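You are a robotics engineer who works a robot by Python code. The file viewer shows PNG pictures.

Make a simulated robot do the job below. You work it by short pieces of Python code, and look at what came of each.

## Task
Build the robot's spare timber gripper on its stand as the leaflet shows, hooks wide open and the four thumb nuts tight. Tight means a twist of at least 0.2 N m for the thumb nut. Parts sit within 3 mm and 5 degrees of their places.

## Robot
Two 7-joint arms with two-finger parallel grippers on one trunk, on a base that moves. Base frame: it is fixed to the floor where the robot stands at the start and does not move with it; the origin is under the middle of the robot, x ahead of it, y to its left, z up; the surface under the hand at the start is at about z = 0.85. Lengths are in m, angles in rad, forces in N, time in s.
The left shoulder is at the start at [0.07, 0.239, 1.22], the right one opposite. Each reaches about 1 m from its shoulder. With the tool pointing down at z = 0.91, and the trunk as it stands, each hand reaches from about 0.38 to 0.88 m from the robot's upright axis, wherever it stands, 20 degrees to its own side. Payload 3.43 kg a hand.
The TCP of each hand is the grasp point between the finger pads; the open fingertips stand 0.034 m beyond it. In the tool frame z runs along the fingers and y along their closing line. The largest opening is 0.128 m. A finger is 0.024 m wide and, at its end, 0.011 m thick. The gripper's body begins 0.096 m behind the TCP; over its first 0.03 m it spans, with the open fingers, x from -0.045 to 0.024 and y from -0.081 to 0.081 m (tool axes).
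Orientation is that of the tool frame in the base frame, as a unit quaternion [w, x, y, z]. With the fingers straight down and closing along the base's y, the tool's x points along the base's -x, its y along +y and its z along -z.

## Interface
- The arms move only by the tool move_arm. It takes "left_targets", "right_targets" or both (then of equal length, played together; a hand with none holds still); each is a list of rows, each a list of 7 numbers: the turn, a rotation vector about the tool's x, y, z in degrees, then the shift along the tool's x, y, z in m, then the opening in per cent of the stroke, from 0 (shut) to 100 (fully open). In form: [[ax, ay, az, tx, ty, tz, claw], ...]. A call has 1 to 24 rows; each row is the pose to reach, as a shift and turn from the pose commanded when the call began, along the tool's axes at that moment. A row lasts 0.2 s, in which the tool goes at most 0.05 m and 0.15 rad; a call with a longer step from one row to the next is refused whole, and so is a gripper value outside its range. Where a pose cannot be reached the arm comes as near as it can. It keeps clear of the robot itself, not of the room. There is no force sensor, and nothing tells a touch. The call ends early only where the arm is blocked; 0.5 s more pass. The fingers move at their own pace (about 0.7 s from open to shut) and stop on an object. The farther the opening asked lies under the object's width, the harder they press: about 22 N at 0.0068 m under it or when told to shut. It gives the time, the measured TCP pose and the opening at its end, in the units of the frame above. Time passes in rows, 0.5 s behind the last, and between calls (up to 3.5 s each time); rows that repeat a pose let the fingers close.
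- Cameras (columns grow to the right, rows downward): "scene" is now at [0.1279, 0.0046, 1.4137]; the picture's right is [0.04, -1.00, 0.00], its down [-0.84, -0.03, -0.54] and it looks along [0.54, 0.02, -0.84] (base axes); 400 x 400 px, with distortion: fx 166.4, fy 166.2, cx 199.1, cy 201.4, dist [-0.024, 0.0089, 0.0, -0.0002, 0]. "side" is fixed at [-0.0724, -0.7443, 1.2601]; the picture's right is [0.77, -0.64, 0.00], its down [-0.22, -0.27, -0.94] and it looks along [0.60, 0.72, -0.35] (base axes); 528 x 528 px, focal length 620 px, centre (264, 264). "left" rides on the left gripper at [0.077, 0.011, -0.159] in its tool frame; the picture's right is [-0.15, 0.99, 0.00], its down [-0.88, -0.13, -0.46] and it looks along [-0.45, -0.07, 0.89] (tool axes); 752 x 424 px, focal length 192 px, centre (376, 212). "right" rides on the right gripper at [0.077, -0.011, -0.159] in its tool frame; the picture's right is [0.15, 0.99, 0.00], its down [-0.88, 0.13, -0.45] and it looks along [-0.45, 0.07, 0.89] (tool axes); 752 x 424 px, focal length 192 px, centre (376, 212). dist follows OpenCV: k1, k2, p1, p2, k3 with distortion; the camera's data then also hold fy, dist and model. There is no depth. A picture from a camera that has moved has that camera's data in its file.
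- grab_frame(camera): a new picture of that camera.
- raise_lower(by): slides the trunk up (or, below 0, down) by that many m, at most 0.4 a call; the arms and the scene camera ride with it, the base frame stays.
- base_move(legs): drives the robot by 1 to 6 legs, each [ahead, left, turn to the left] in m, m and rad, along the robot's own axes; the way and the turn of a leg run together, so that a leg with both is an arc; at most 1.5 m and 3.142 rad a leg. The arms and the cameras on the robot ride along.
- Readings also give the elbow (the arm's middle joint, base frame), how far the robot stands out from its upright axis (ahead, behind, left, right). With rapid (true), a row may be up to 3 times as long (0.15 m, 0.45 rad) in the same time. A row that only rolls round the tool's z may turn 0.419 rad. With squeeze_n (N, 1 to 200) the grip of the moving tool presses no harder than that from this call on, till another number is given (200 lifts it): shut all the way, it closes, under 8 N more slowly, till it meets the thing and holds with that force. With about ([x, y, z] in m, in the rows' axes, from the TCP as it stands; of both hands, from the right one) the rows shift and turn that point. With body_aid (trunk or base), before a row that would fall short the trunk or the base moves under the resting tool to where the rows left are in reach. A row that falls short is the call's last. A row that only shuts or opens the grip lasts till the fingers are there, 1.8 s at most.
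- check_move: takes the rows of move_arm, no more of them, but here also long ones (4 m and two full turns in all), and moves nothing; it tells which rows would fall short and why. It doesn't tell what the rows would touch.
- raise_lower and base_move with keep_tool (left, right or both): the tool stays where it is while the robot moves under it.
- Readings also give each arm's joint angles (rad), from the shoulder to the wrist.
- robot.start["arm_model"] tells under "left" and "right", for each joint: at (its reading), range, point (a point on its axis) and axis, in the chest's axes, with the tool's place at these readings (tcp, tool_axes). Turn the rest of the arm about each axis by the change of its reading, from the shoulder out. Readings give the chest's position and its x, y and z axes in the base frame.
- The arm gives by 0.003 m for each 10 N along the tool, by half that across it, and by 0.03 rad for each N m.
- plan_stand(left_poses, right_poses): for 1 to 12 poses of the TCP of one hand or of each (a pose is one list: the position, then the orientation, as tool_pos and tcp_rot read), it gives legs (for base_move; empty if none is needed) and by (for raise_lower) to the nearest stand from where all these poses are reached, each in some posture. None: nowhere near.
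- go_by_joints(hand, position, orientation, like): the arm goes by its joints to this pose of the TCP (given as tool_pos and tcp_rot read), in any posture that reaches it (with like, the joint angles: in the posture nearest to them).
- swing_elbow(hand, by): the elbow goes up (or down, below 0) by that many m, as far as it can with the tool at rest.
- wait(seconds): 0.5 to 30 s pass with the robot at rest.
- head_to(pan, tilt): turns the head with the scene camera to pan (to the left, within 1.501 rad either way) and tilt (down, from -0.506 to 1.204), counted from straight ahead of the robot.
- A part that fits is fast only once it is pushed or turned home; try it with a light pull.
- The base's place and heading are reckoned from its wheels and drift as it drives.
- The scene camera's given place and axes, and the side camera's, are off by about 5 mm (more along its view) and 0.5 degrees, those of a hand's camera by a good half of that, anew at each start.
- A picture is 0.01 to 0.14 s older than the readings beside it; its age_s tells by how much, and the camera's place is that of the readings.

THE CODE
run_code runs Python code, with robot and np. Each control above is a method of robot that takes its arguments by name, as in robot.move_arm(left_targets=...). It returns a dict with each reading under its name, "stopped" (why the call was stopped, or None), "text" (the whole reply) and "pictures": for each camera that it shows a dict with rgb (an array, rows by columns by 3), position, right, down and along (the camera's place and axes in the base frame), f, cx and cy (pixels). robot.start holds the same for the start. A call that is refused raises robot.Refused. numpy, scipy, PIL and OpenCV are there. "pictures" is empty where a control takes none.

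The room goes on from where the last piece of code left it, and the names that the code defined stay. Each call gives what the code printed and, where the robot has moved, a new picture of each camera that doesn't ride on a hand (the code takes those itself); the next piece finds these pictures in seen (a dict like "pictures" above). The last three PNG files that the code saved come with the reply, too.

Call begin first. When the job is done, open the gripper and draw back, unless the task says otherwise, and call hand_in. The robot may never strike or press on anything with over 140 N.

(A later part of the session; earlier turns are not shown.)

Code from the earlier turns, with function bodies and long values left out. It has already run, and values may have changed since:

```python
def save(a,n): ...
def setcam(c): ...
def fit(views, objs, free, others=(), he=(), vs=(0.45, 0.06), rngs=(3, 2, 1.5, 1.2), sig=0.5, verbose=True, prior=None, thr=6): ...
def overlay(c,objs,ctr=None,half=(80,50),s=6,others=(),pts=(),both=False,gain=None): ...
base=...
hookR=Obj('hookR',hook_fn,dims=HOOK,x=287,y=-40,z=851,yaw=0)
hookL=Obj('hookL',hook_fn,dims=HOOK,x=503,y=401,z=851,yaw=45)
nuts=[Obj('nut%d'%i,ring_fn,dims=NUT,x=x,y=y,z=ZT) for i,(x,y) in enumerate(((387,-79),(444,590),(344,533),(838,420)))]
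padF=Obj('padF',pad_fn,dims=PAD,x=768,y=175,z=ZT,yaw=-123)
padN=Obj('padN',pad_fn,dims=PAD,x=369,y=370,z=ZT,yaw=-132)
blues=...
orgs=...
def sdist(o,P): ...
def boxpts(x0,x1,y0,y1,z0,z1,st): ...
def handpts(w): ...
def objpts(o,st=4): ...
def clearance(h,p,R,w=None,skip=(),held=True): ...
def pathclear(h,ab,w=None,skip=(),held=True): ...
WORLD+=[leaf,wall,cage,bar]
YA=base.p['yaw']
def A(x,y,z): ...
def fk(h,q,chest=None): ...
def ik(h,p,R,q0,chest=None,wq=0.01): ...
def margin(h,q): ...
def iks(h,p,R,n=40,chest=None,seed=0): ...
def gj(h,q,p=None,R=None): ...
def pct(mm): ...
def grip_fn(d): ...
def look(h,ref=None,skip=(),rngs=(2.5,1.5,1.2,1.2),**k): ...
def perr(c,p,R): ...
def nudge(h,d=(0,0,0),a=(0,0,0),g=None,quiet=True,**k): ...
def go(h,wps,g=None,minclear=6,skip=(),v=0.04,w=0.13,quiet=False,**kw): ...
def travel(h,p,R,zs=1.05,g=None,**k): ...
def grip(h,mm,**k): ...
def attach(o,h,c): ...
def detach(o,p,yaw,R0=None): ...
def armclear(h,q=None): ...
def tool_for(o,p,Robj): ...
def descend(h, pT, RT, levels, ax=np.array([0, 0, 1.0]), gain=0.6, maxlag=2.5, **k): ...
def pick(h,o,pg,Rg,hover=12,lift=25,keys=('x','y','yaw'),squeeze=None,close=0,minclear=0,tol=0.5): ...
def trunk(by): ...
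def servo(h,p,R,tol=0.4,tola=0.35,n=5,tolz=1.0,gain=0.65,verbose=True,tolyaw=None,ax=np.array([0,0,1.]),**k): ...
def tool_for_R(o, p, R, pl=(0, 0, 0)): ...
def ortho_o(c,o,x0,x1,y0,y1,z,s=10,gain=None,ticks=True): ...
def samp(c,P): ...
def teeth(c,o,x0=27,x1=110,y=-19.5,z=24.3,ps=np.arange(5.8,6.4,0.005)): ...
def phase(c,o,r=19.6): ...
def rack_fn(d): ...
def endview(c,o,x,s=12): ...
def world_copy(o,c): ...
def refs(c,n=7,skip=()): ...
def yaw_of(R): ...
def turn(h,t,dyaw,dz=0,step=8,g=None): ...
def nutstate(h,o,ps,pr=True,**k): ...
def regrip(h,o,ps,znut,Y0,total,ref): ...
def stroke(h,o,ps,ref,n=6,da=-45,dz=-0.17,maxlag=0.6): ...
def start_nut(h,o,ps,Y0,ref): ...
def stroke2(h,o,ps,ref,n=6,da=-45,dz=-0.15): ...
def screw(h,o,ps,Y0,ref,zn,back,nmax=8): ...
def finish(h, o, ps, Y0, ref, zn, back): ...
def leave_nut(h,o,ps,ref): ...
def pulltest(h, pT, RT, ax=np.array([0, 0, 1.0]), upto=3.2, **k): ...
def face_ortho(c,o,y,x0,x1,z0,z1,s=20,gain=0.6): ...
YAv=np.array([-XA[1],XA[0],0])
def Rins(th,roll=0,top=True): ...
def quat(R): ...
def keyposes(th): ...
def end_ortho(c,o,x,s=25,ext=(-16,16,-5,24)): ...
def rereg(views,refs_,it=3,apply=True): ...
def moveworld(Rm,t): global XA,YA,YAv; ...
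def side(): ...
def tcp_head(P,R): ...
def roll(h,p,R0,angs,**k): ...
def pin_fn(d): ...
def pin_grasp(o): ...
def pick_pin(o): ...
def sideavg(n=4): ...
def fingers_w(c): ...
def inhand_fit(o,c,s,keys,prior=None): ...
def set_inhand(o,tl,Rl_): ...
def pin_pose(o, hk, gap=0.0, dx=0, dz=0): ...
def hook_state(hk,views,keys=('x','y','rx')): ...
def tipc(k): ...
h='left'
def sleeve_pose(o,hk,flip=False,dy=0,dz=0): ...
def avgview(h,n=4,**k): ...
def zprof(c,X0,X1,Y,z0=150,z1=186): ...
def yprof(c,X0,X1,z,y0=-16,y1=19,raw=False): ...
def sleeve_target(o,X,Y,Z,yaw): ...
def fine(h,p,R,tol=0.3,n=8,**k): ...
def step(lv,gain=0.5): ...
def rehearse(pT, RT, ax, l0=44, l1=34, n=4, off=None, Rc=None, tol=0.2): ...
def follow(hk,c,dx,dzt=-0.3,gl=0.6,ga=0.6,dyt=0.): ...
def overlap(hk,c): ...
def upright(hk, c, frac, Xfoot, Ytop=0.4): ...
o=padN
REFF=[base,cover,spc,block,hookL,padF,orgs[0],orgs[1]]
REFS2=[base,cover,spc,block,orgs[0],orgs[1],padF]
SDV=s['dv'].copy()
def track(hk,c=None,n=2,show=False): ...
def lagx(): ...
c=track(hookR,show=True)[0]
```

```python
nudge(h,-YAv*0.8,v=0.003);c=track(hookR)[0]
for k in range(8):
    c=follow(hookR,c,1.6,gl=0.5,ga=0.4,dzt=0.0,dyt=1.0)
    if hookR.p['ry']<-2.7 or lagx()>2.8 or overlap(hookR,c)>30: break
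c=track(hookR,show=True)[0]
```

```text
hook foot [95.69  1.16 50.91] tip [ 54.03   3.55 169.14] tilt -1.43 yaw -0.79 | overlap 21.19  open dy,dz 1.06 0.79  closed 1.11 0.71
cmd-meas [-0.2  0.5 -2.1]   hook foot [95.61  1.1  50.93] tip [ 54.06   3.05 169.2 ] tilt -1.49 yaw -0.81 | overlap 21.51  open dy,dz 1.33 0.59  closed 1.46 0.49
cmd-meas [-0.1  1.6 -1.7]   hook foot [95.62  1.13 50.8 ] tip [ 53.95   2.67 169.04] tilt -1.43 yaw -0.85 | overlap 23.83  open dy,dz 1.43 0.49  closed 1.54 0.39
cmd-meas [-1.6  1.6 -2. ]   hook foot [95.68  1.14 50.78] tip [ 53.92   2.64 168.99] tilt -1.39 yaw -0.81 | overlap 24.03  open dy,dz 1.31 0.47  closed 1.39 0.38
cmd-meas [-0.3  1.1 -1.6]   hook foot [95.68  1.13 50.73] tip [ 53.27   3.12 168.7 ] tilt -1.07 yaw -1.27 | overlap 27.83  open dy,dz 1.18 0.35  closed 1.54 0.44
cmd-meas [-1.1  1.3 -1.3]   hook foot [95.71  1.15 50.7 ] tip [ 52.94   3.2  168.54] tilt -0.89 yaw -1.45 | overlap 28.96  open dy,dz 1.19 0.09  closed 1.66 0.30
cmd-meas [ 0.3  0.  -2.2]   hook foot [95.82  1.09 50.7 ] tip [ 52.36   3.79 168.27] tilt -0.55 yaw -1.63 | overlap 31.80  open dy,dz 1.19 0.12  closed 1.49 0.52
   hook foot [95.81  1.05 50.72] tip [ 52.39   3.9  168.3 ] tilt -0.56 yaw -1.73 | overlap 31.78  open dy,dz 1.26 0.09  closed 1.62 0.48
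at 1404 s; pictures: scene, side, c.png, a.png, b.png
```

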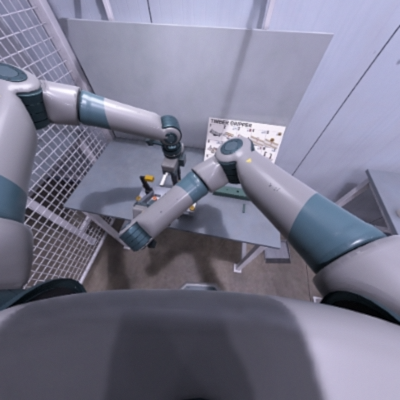

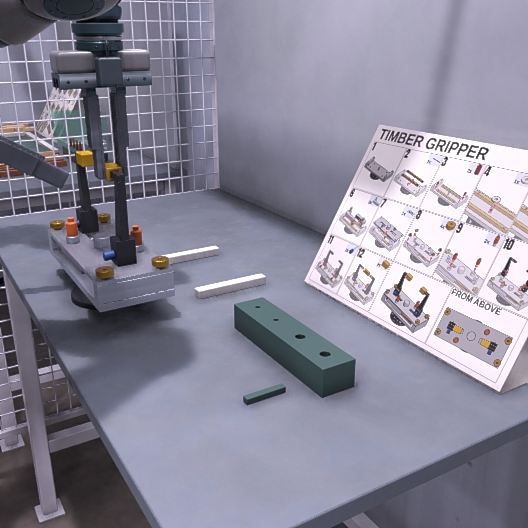

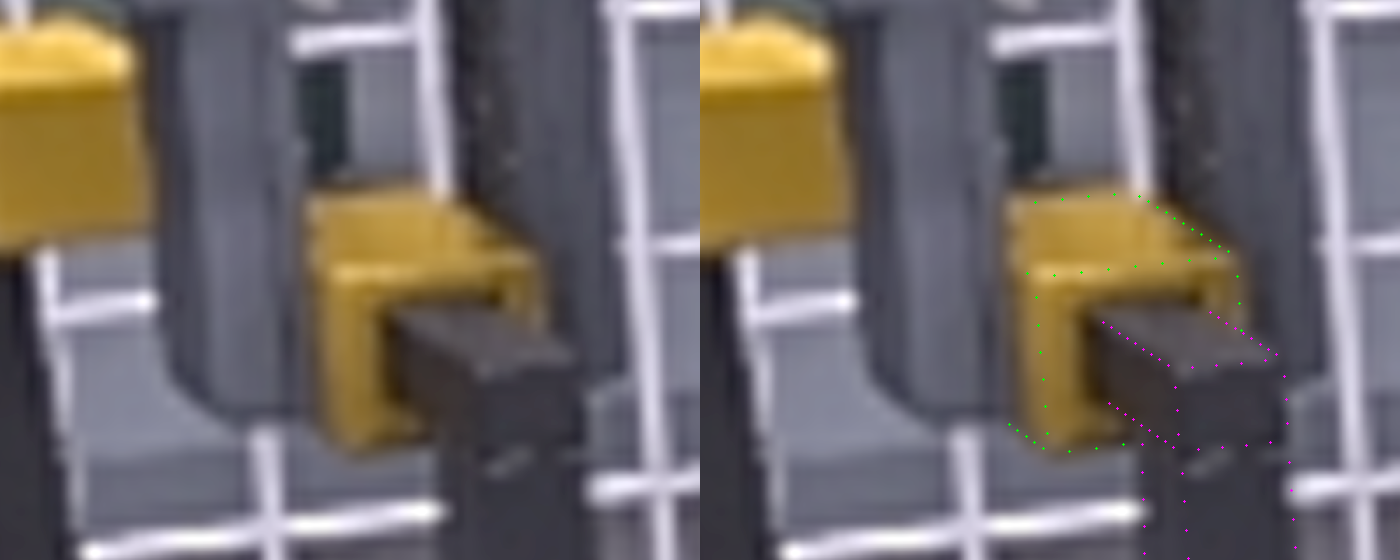

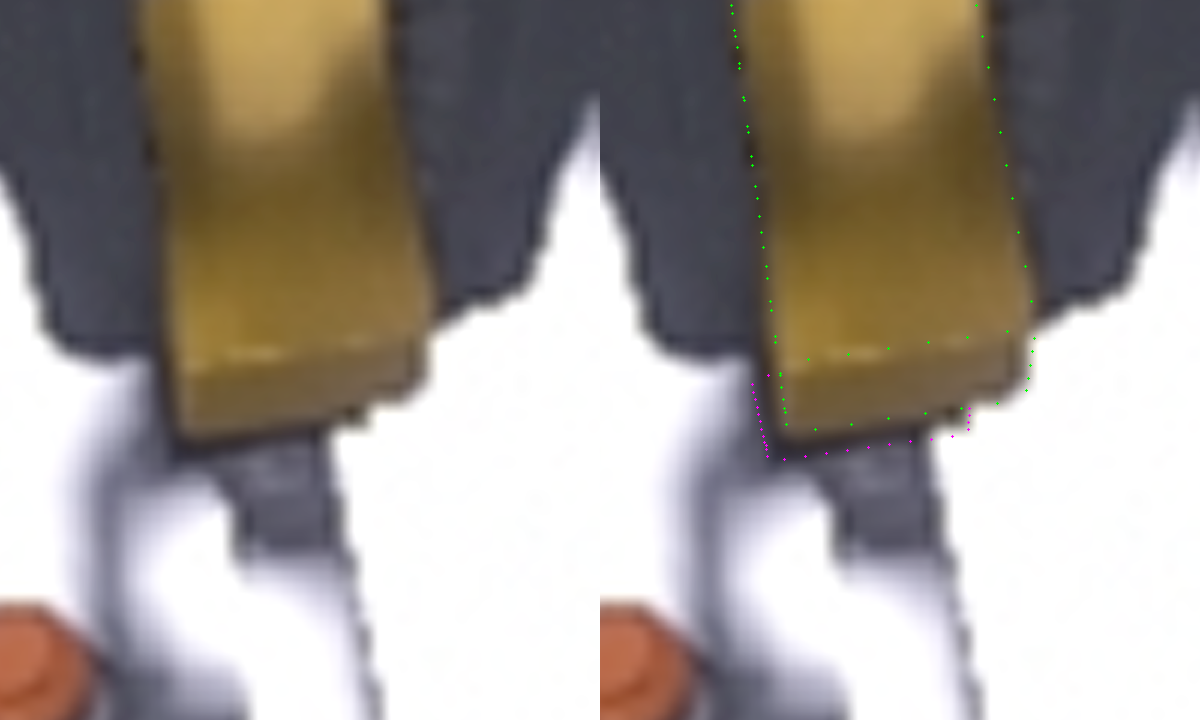

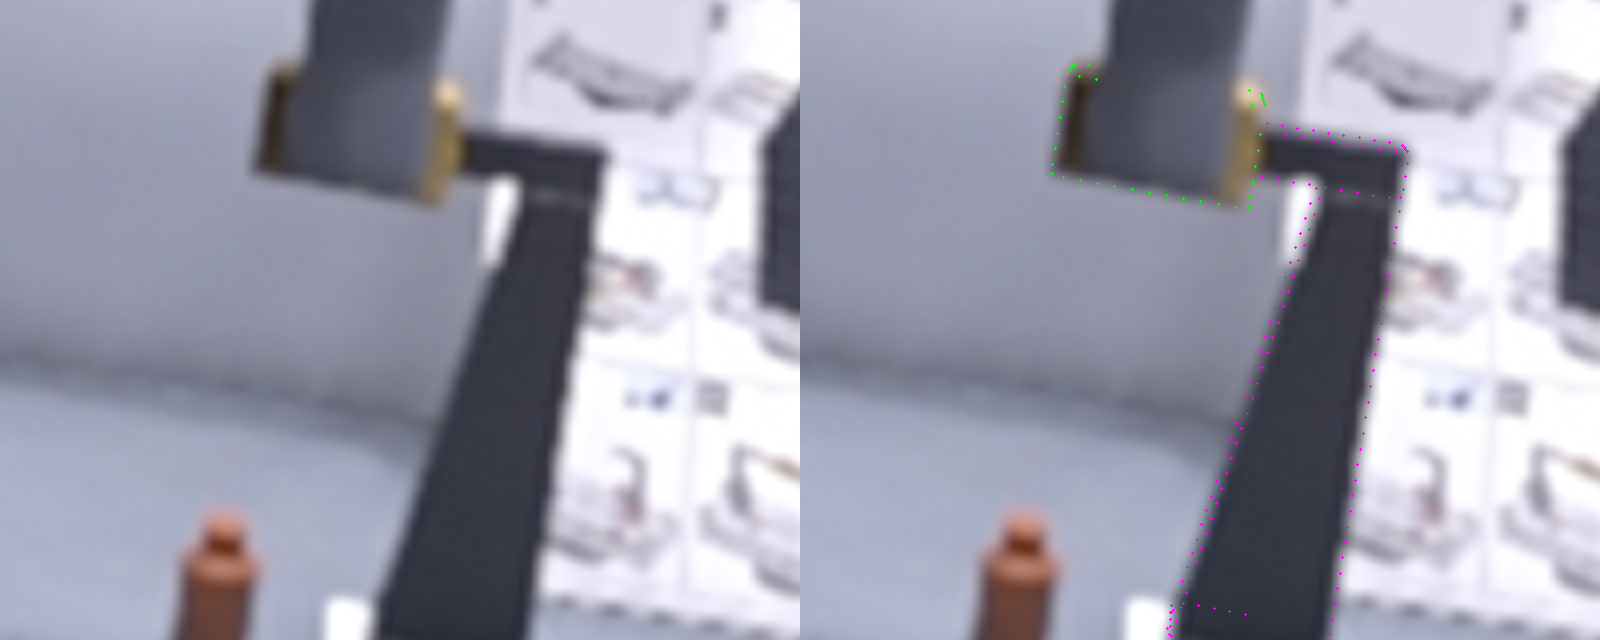

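```python
nudge(h,-YAv*1.0,v=0.003);c=track(hookR)[0]
for k in range(9):
    hookR.p['yaw']=YA+180-0.9
    c=follow(hookR,c,1.3,gl=0.4,ga=0.35,dzt=0.1,dyt=1.2)
    if hookR.p['ry']<-2.7 or lagx()>2.8: break
c=track(hookR,show=True)[0]
```

```text
hook foot [95.9   1.15 50.62] tip [ 51.79   3.17 167.96] tilt -0.24 yaw -1.77 | overlap 31.72  open dy,dz 1.09 0.38  closed 1.48 0.95
cmd-meas [-2.1 -0.  -2.8]   hook foot [95.86  1.11 50.62] tip [ 51.87   3.2  168.01] tilt -0.29 yaw -1.45 | overlap 32.05  open dy,dz 1.10 0.09  closed 1.28 0.42
cmd-meas [-0.9  0.8 -2.7]   hook foot [95.71  1.11 50.75] tip [ 53.39   2.68 168.76] tilt -1.12 yaw -1.22 | overlap 32.27  open dy,dz 1.19 0.18  closed 1.25 -0.10
cmd-meas [-1.  -0.3 -2.8]   hook foot [95.63  1.11 50.8 ] tip [ 54.1    2.58 169.08] tilt -1.50 yaw -0.92 | overlap 32.31  open dy,dz 1.48 0.30  closed 1.36 -0.17
cmd-meas [-3.2 -0.5 -1.9]   hook foot [95.86  1.05 50.91] tip [ 55.02   2.56 169.43] tilt -1.84 yaw -0.82 | overlap 32.27  open dy,dz 1.20 0.04  closed 1.10 -0.40
   hook foot [95.87  1.06 50.92] tip [ 55.04   2.52 169.45] tilt -1.84 yaw -0.79 | overlap 32.24  open dy,dz 1.19 0.02  closed 1.07 -0.43
at 1407 s; pictures: scene, side, c.png, a.png, b.png
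```

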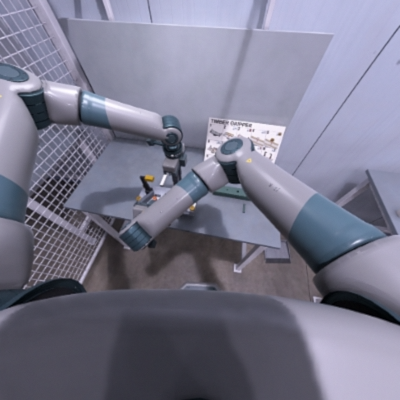

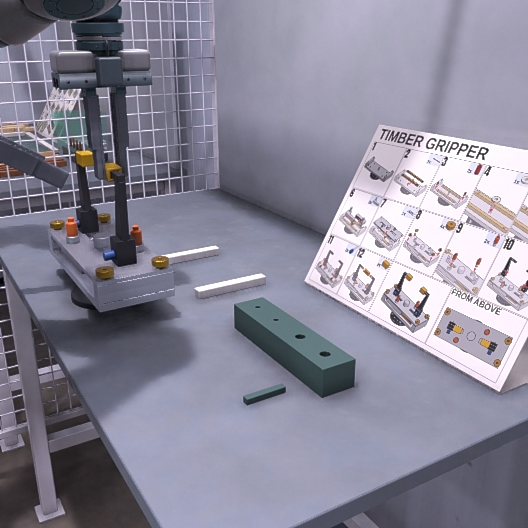

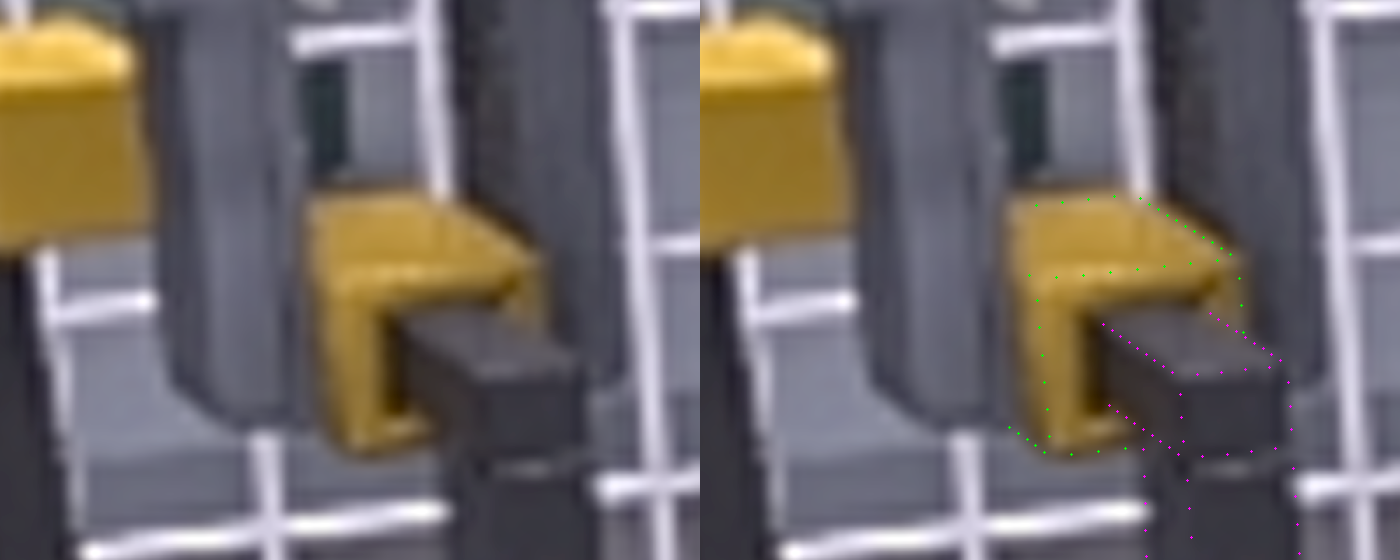

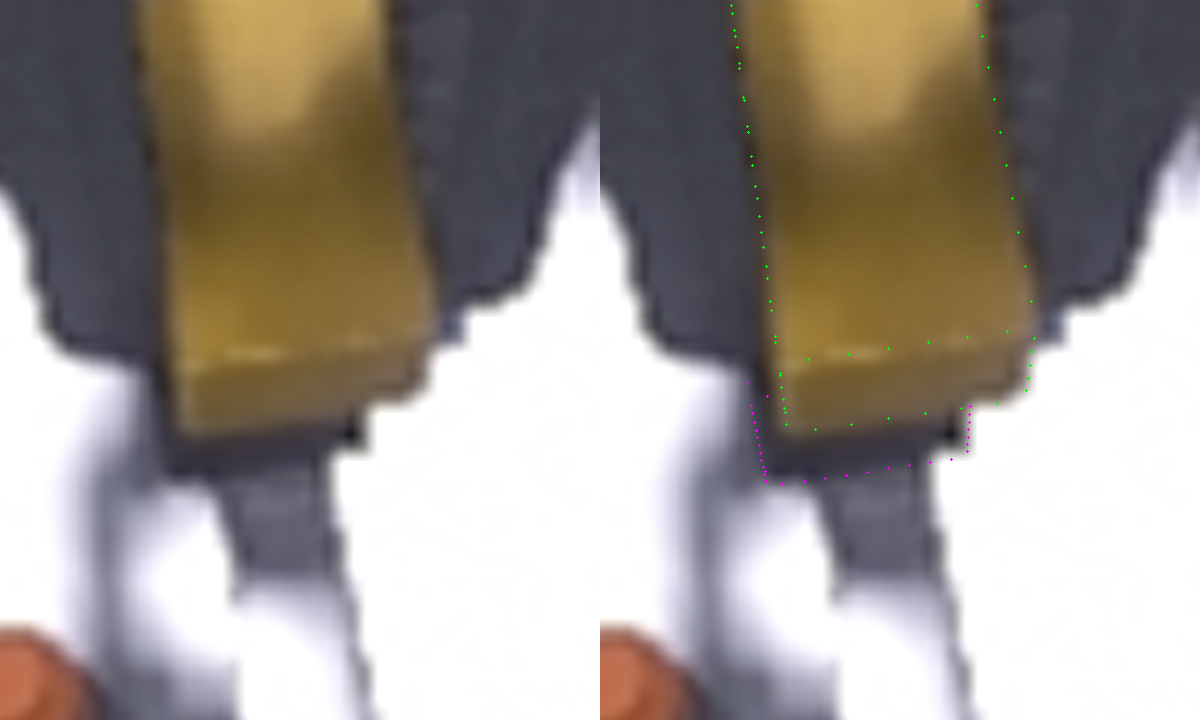

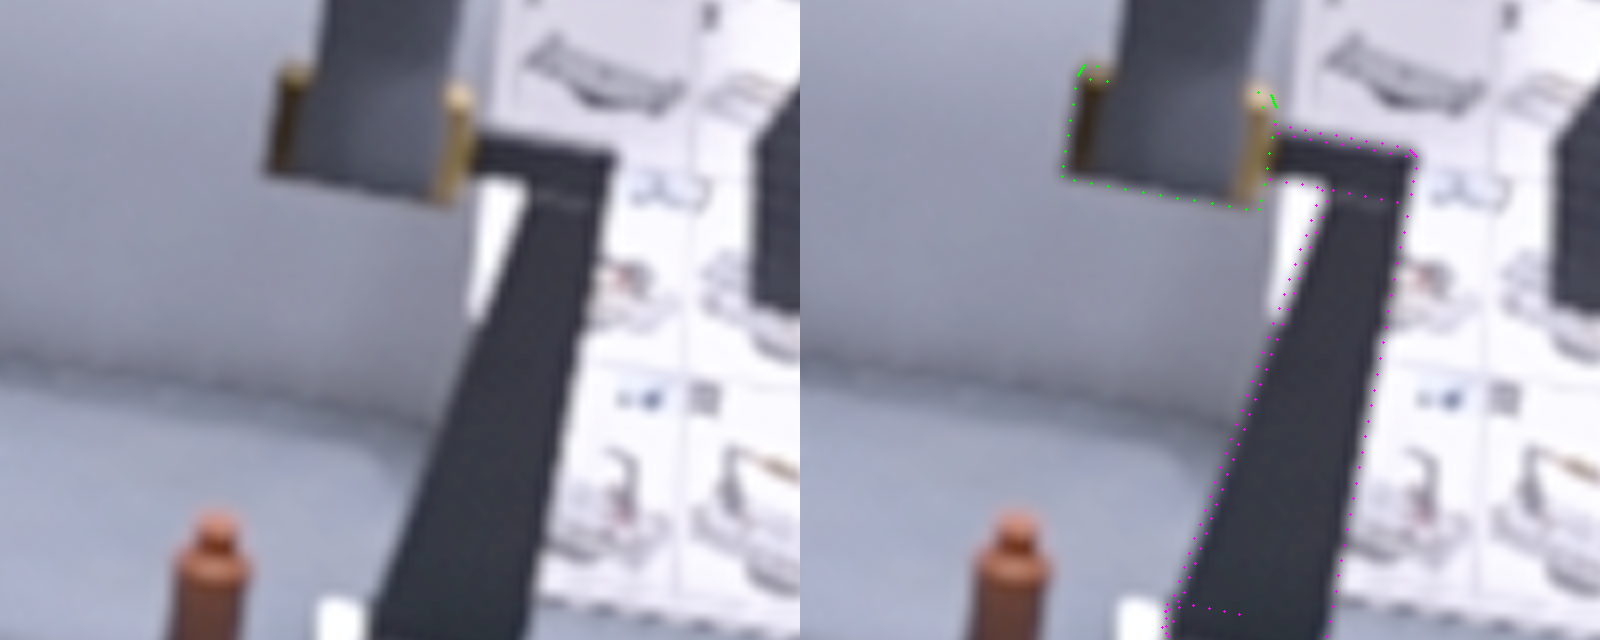

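```python
for k in range(4):
    hookR.p['yaw']=YA+180-0.9
    c=follow(hookR,c,1.0,gl=0.4,ga=0.35,dzt=0.1,dyt=1.2)
    if hookR.p['ry']<-2.65 or lagx()>3.6: break
c=track(hookR,show=False)[0]
```

```text
cmd-meas [-2.7  0.8 -2.6]   hook foot [96.14  1.11 50.98] tip [ 55.76   2.73 169.66] tilt -2.06 yaw -0.82 | overlap 32.34  open dy,dz 1.27 0.19  closed 1.15 -0.32
cmd-meas [-4.1  0.2 -3.2]   hook foot [96.51  1.17 51.11] tip [ 56.8    2.73 170.02] tilt -2.38 yaw -0.87 | overlap 32.32  open dy,dz 1.05 0.30  closed 0.99 -0.36
   hook foot [96.52  1.18 51.1 ] tip [ 56.83   2.72 170.01] tilt -2.39 yaw -0.84 | overlap 32.29  open dy,dz 1.05 0.30  closed 0.98 -0.37
at 1407 s; pictures: scene, side
```

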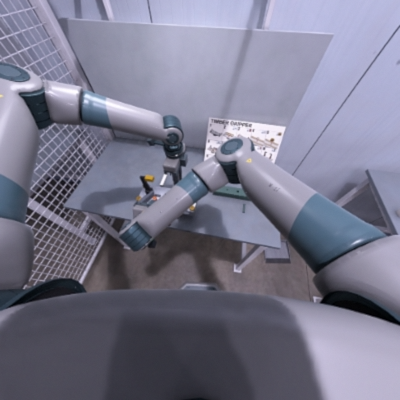

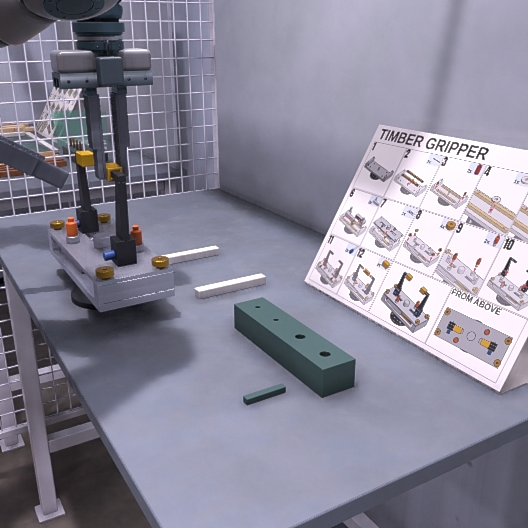

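```python
for fr in (0.3,0.4,0.5,0.7,0.7):
    c=upright(hookR,c,fr,+95.7,Ytop=0.3)
c=track(hookR,show=True)[0]
```

```text
cmd-meas [-2.1 -0.7 -2.1]   hook foot [95.79  1.1  50.86] tip [ 54.5    2.97 169.23] tilt -1.61 yaw -0.83 | overlap 32.00  open dy,dz 1.39 -0.40  closed 1.30 -0.59
cmd-meas [-1.9  0.5 -1.6]   hook foot [95.8   1.11 50.8 ] tip [ 53.89   2.46 168.95] tilt -1.32 yaw -0.97 | overlap 32.10  open dy,dz 1.66 -0.30  closed 1.94 -0.57
cmd-meas [-0.6 -0.7 -0.5]   hook foot [96.03  1.1  50.69] tip [ 51.03   2.05 167.71] tilt 0.19 yaw -1.03 | overlap 31.98  open dy,dz 1.20 -0.33  closed 1.78 -0.13
cmd-meas [-0.1 -0.4 -0.9]   hook foot [96.02  1.07 50.62] tip [ 51.06   2.48 167.65] tilt 0.17 yaw -1.08 | overlap 32.04  open dy,dz 1.36 -0.31  closed 1.96 -0.13
cmd-meas [-0.1 -0.2 -0.9]   hook foot [96.02  1.1  50.63] tip [ 51.     2.32 167.64] tilt 0.20 yaw -1.00 | overlap 32.04  open dy,dz 1.31 -0.28  closed 1.86 -0.07
   hook foot [96.01  1.08 50.64] tip [ 50.98   2.27 167.64] tilt 0.20 yaw -0.94 | overlap 32.06  open dy,dz 1.31 -0.28  closed 1.82 -0.08
at 1410 s; pictures: scene, side, c.png, a.png, b.png
```

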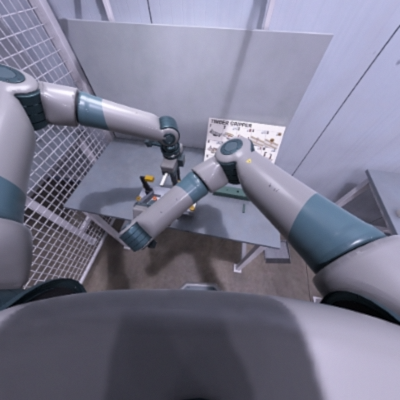

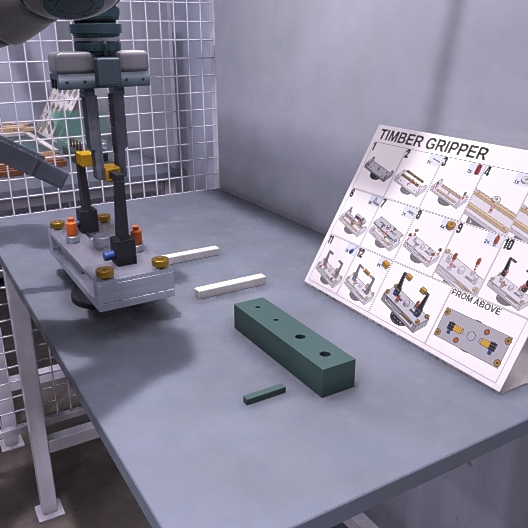

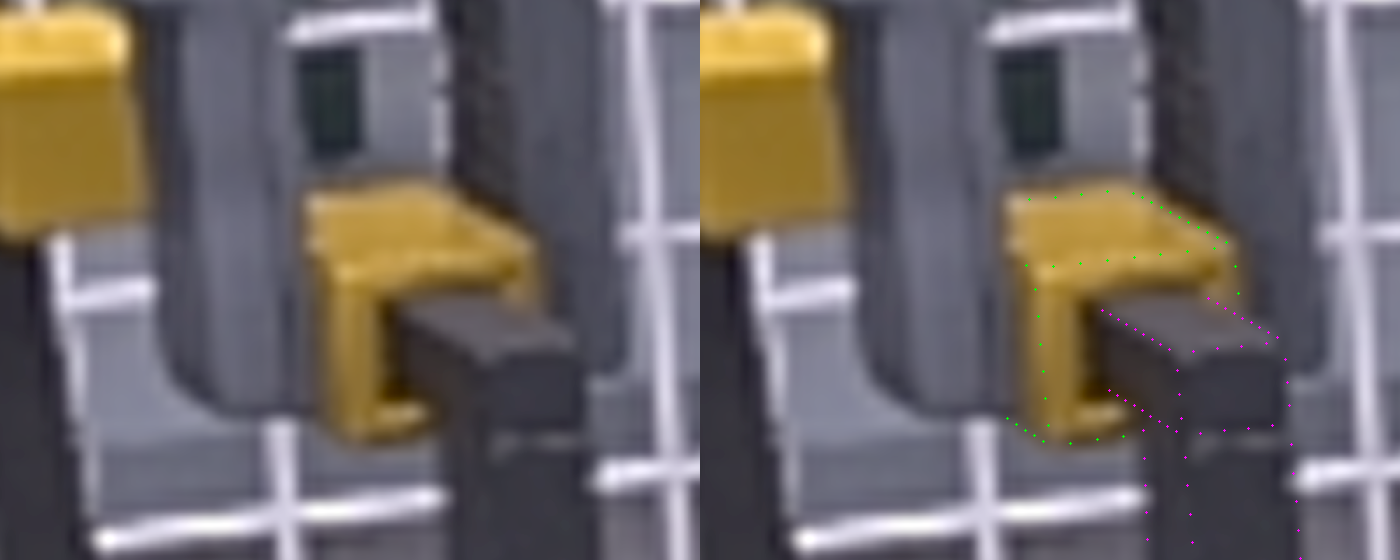

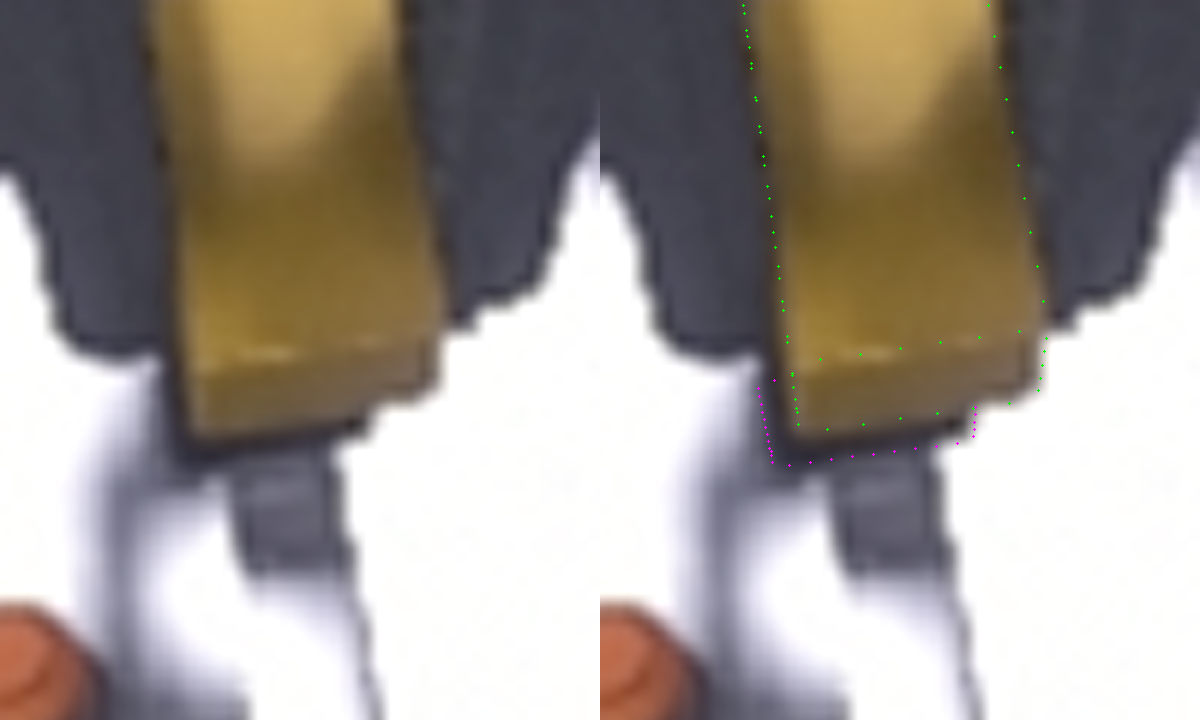

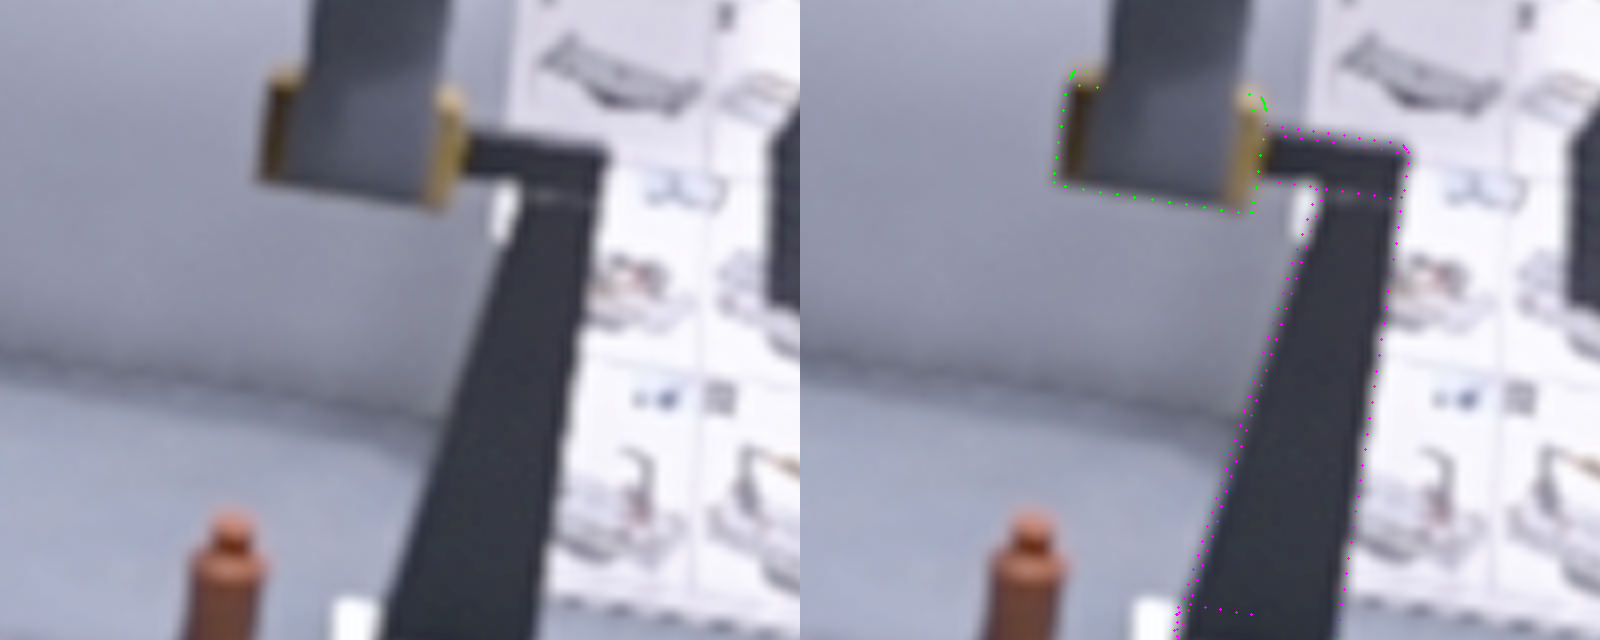

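```python
t,R=o.T(c); grip(h,38); detach(o,t,YA); nudge(h,(0,0,45),v=0.01)
c=look(h,ref=REFS2);cr=avgview('right',3,ref=REFF);s=sideavg(3);s['dv']=SDV.copy();setcam(s)
print(padN in WORLD, padN.p, base.L(padN.W((0,0,9.25))))
fit([s,cr,c],[hookR,padN],{hookR:['x','y','z','yaw','rx','ry'],padN:['x','y','z','yaw']},others=WORLD+[fingers_w(c)],vs=None,rngs=(2.5,2,1.5,1.2),verbose=False,prior=dict(z=0.7,yaw=0.7,rx=1))
print('hookR foot',np.round(base.L(hookR.W((0,0,15))),2),'tip',np.round(base.L(tipc(hookR)),2),hookR.p['ry'],hookR.p['rx'])
print('padN',np.round(base.L(padN.W((-17.8,0,9.25))),2),np.round(base.L(padN.W((17.8,0,9.25))),2))
save(overlay(s,[padN,hookR,padF,hookL],A(0,0,110),(70,75),5,both=True,others=WORLD+[fingers_w(c)],gain=0.8),'c.png')
save(overlay(c,[padN,hookR,padF,hookL],A(0,0,110),(110,130),4,both=True,others=WORLD,gain=0.8),'a.png')
save(overlay(cr,[padN,hookR,padF,hookL],A(0,0,110),(110,70),4,both=True,others=WORLD+[fingers_w(c)],gain=0.7),'b.png')
```

```text
True {'x': np.float64(340.8705125085862), 'y': np.float64(102.49761414951753), 'z': np.float64(1060.3523549551178), 'yaw': np.float64(-99.32151673032412), 'rx': 0, 'ry': 0} [ 65.1886   0.4952 167.5122]
hookR foot [95.99  1.15 50.68] tip [ 51.16   2.29 167.76] 0.09954318341606422 0.10749340391792128
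padN [ 47.38   0.88 167.54] [ 82.98   0.59 167.54]
at 1412 s; pictures: scene, side, c.png, a.png, b.png
```

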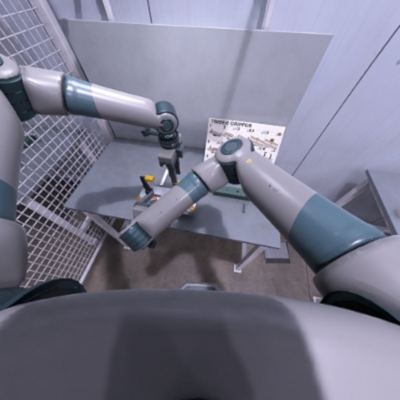

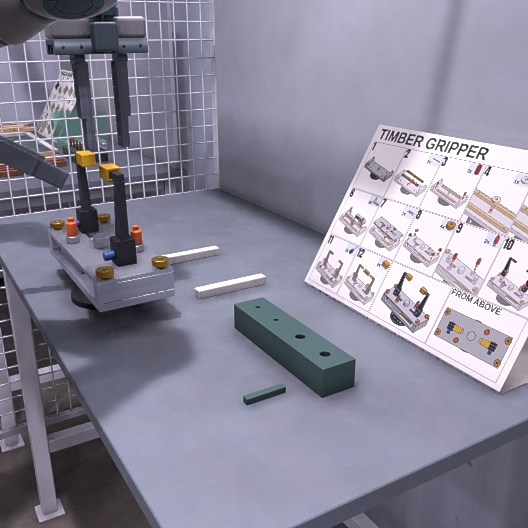

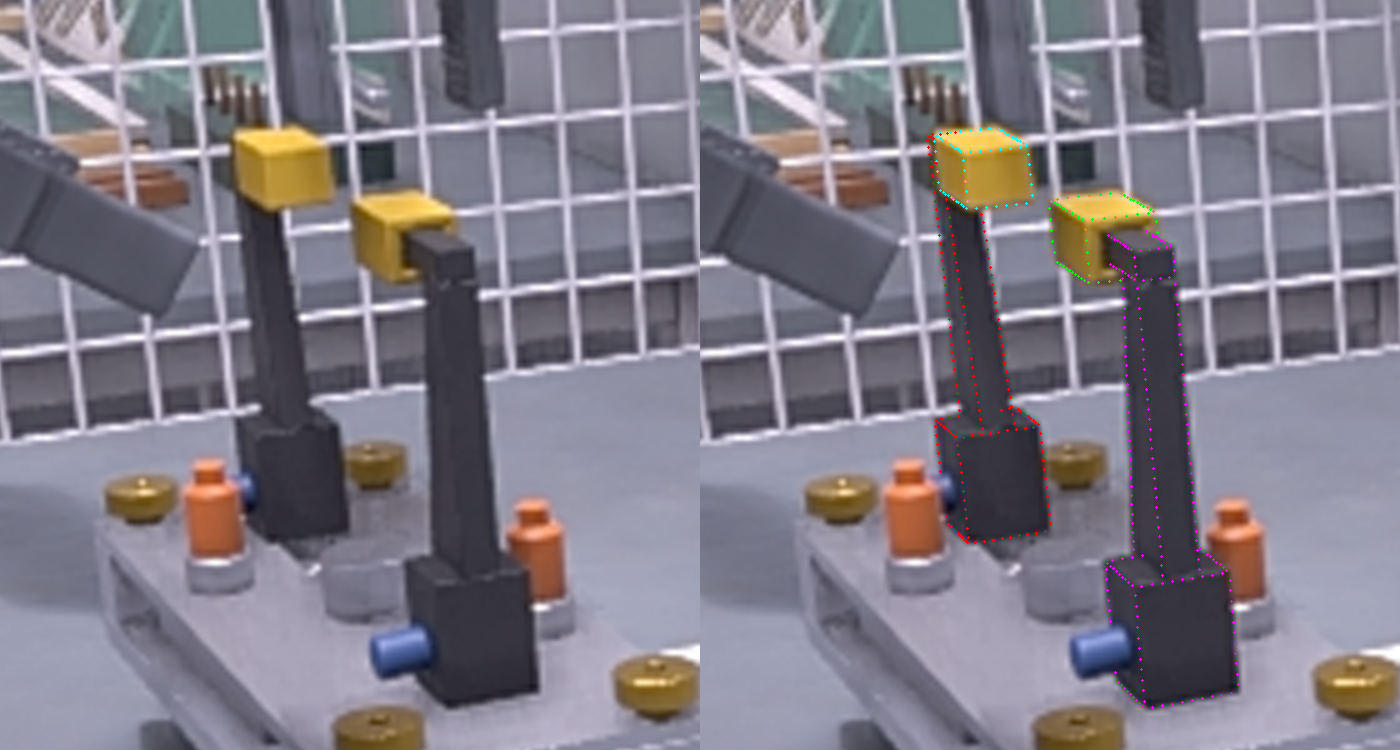

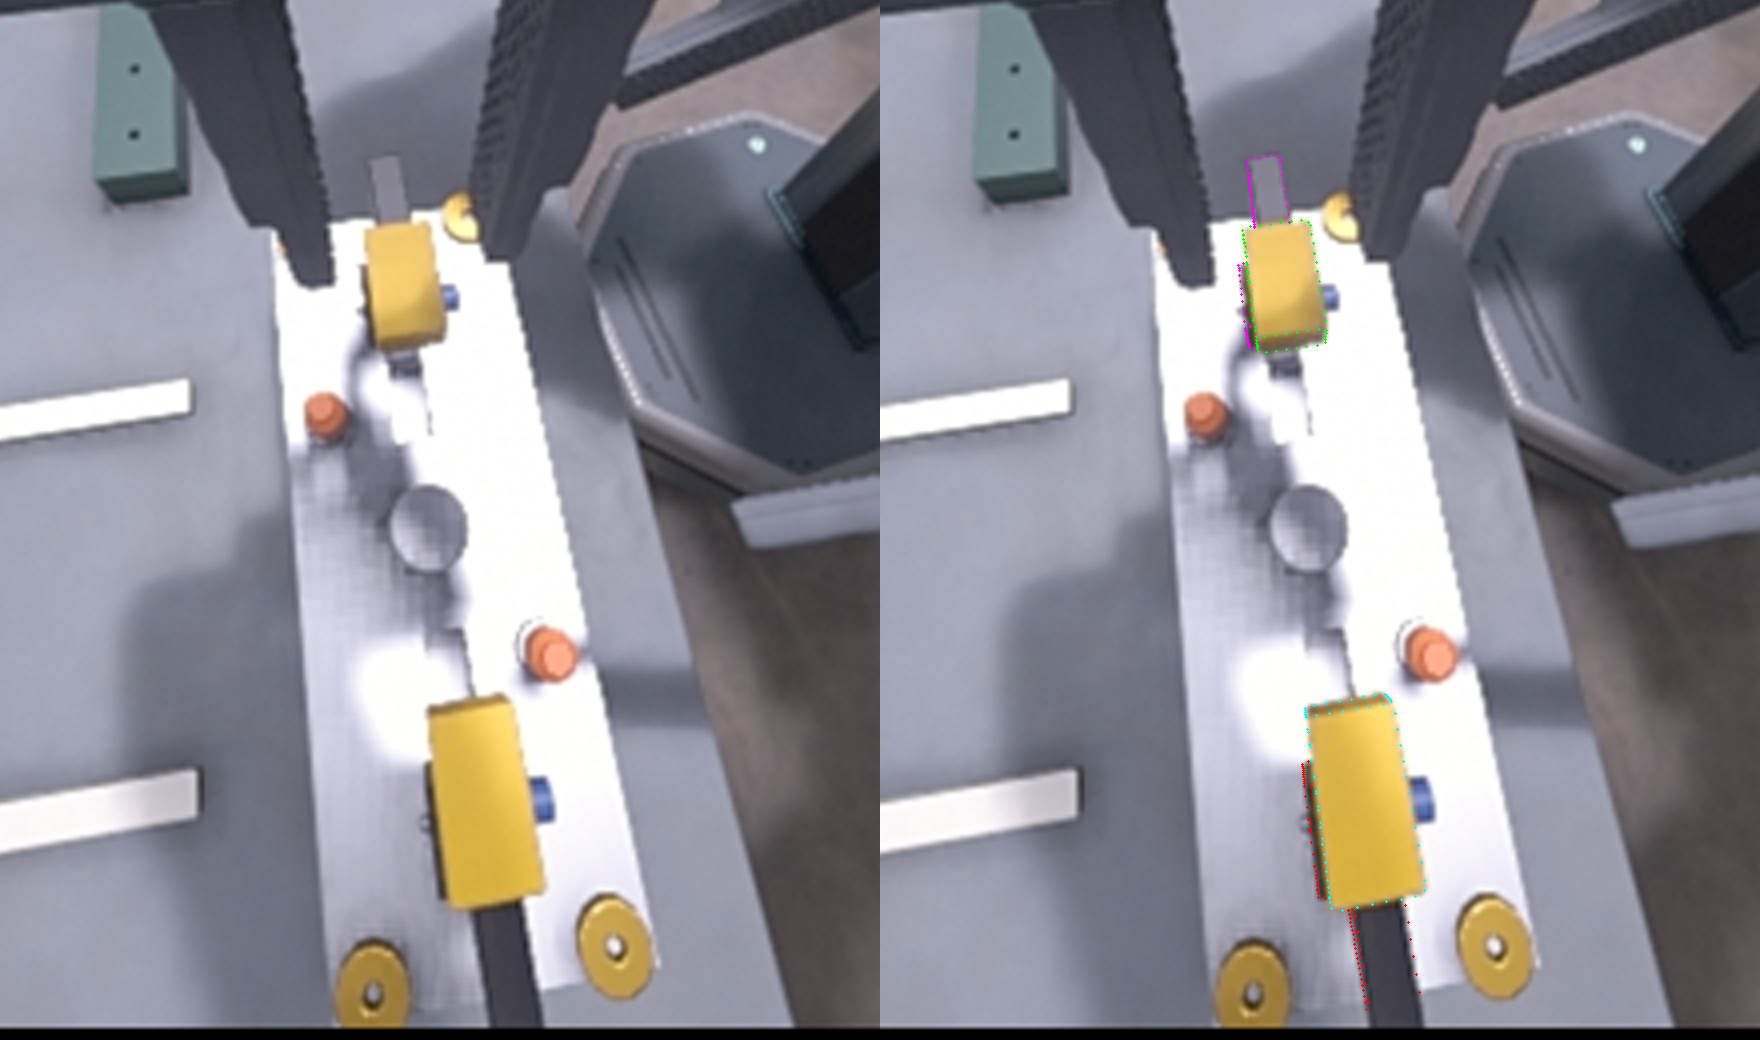

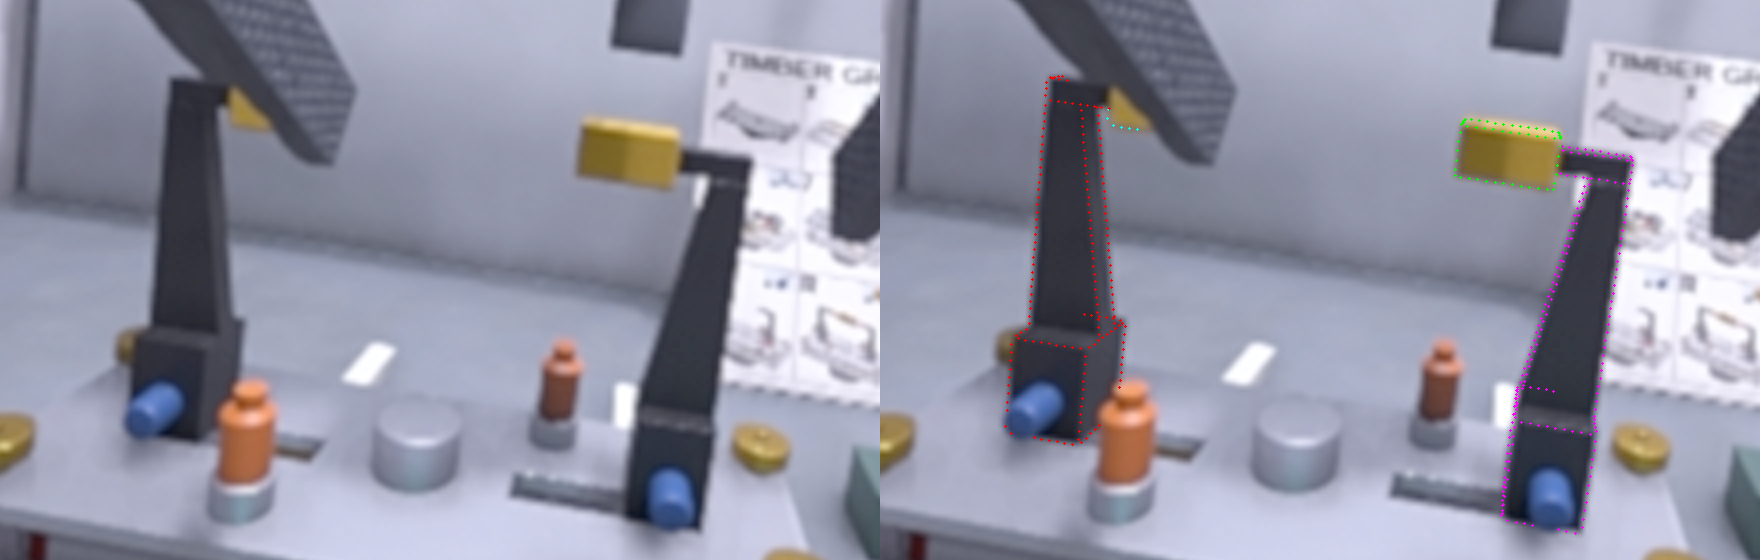

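```python
fit([s,cr,c],[hookL,padF],{hookL:['x','y','z','yaw','rx','ry'],padF:['x','y','z','yaw']},others=WORLD+[fingers_w(c)],vs=None,rngs=(2.5,2,1.5,1.2),verbose=False,prior=dict(z=0.7,yaw=0.7,rx=1))
print('hookL foot',np.round(base.L(hookL.W((0,0,15))),2),'tip',np.round(base.L(tipc(hookL)),2),hookL.p['ry'],hookL.p['rx'])
print('padF',np.round(base.L(padF.W((-17.8,0,9.25))),2),np.round(base.L(padF.W((17.8,0,9.25))),2))
for b in list(blues)+list(orgs)+list(nuts):
    print(getattr(b,'name',''),np.round(base.L(b.W((0,0,0))),2),{k:round(float(v),1) for k,v in b.p.items() if k in('yaw','rx','ry')}, b.d)
s8=sideavg(8);s8['dv']=SDV.copy();setcam(s8)
import cv2
im=np.asarray(s8['rgb']).astype(np.float32)
crop=im[235:385,320:528]
big=cv2.resize(crop,None,fx=7,fy=7,interpolation=cv2.INTER_CUBIC)
from PIL import Image
Image.fromarray(np.clip(big,0,255).astype(np.uint8)).save('leaf.png')
save(overlay(cr,list(blues)+list(orgs),A(0,0,45),(115,45),7,both=False,others=WORLD+[fingers_w(c)],gain=0.8),'b.png')
save(overlay(s8,list(blues)+list(orgs),A(0,0,40),(70,50),10,both=False,others=WORLD+[fingers_w(c)],gain=0.8),'c.png')
```

```text
hookL foot [-95.3    1.1   50.92] tip [-50.72   1.32 168.1 ] -0.024767979899500716 -0.03088406061247954
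padF [-82.12   1.26 167.58] [-46.53   0.9  166.94]
blue0 [-93.68 -13.7   50.98] {'yaw': 0.0, 'rx': 0.0, 'ry': 0.0} {'r': 6.45, 'h': 14.9, 'rs': 2.6, 'L': 33.0}
blue1 [ 95.01 -13.65  50.41] {'yaw': 0.0, 'rx': 0.0, 'ry': 0.0} {'r': 6.45, 'h': 14.9, 'rs': 2.6, 'L': 33.0}
org0 [49.93 38.06 44.3 ] {'yaw': -0.1, 'rx': 0.0, 'ry': 0.0} {'r': np.float64(8.596441952280895), 'h': np.float64(22.140760393663875), 'r2': np.float64(4.985301392808285), 'h2': np.float64(8.37701000825623)}
org1 [-50.04 -37.88  44.3 ] {'yaw': -0.1, 'rx': 0.0, 'ry': 0.0} {'r': np.float64(8.596441952280895), 'h': np.float64(22.140760393663875), 'r2': np.float64(4.985301392808285), 'h2': np.float64(8.37701000825623)}
nut0 [138.94  42.08  33.83] {'yaw': -0.1, 'rx': 0.0, 'ry': 0.0} {'r': np.float64(12.500840347689177), 'ri': np.float64(2.60064773909467), 'h': np.float64(12.506323553721426), 'h0': np.float64(4.352469581121747)}
nut1 [-138.81   42.11   34.1 ] {'yaw': -0.1, 'rx': 0.0, 'ry': 0.0} {'r': np.float64(12.500840347689177), 'ri': np.float64(2.60064773909467), 'h': np.float64(12.506323553721426), 'h0': np.float64(4.352469581121747)}
nut2 [-138.83  -41.82   33.97] {'yaw': -0.1, 'rx': 0.0, 'ry': 0.0} {'r': np.float64(12.500840347689177), 'ri': np.float64(2.60064773909467), 'h': np.float64(12.506323553721426), 'h0': np.float64(4.352469581121747)}
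nut3 [139.05 -42.03  33.84] {'yaw': -0.1, 'rx': 0.0, 'ry': 0.0} {'r': np.float64(12.500840347689177), 'ri': np.float64(2.60064773909467), 'h': np.float64(12.506323553721426), 'h0': np.float64(4.352469581121747)}
at 1412 s; pictures: leaf.png, b.png, c.png
```

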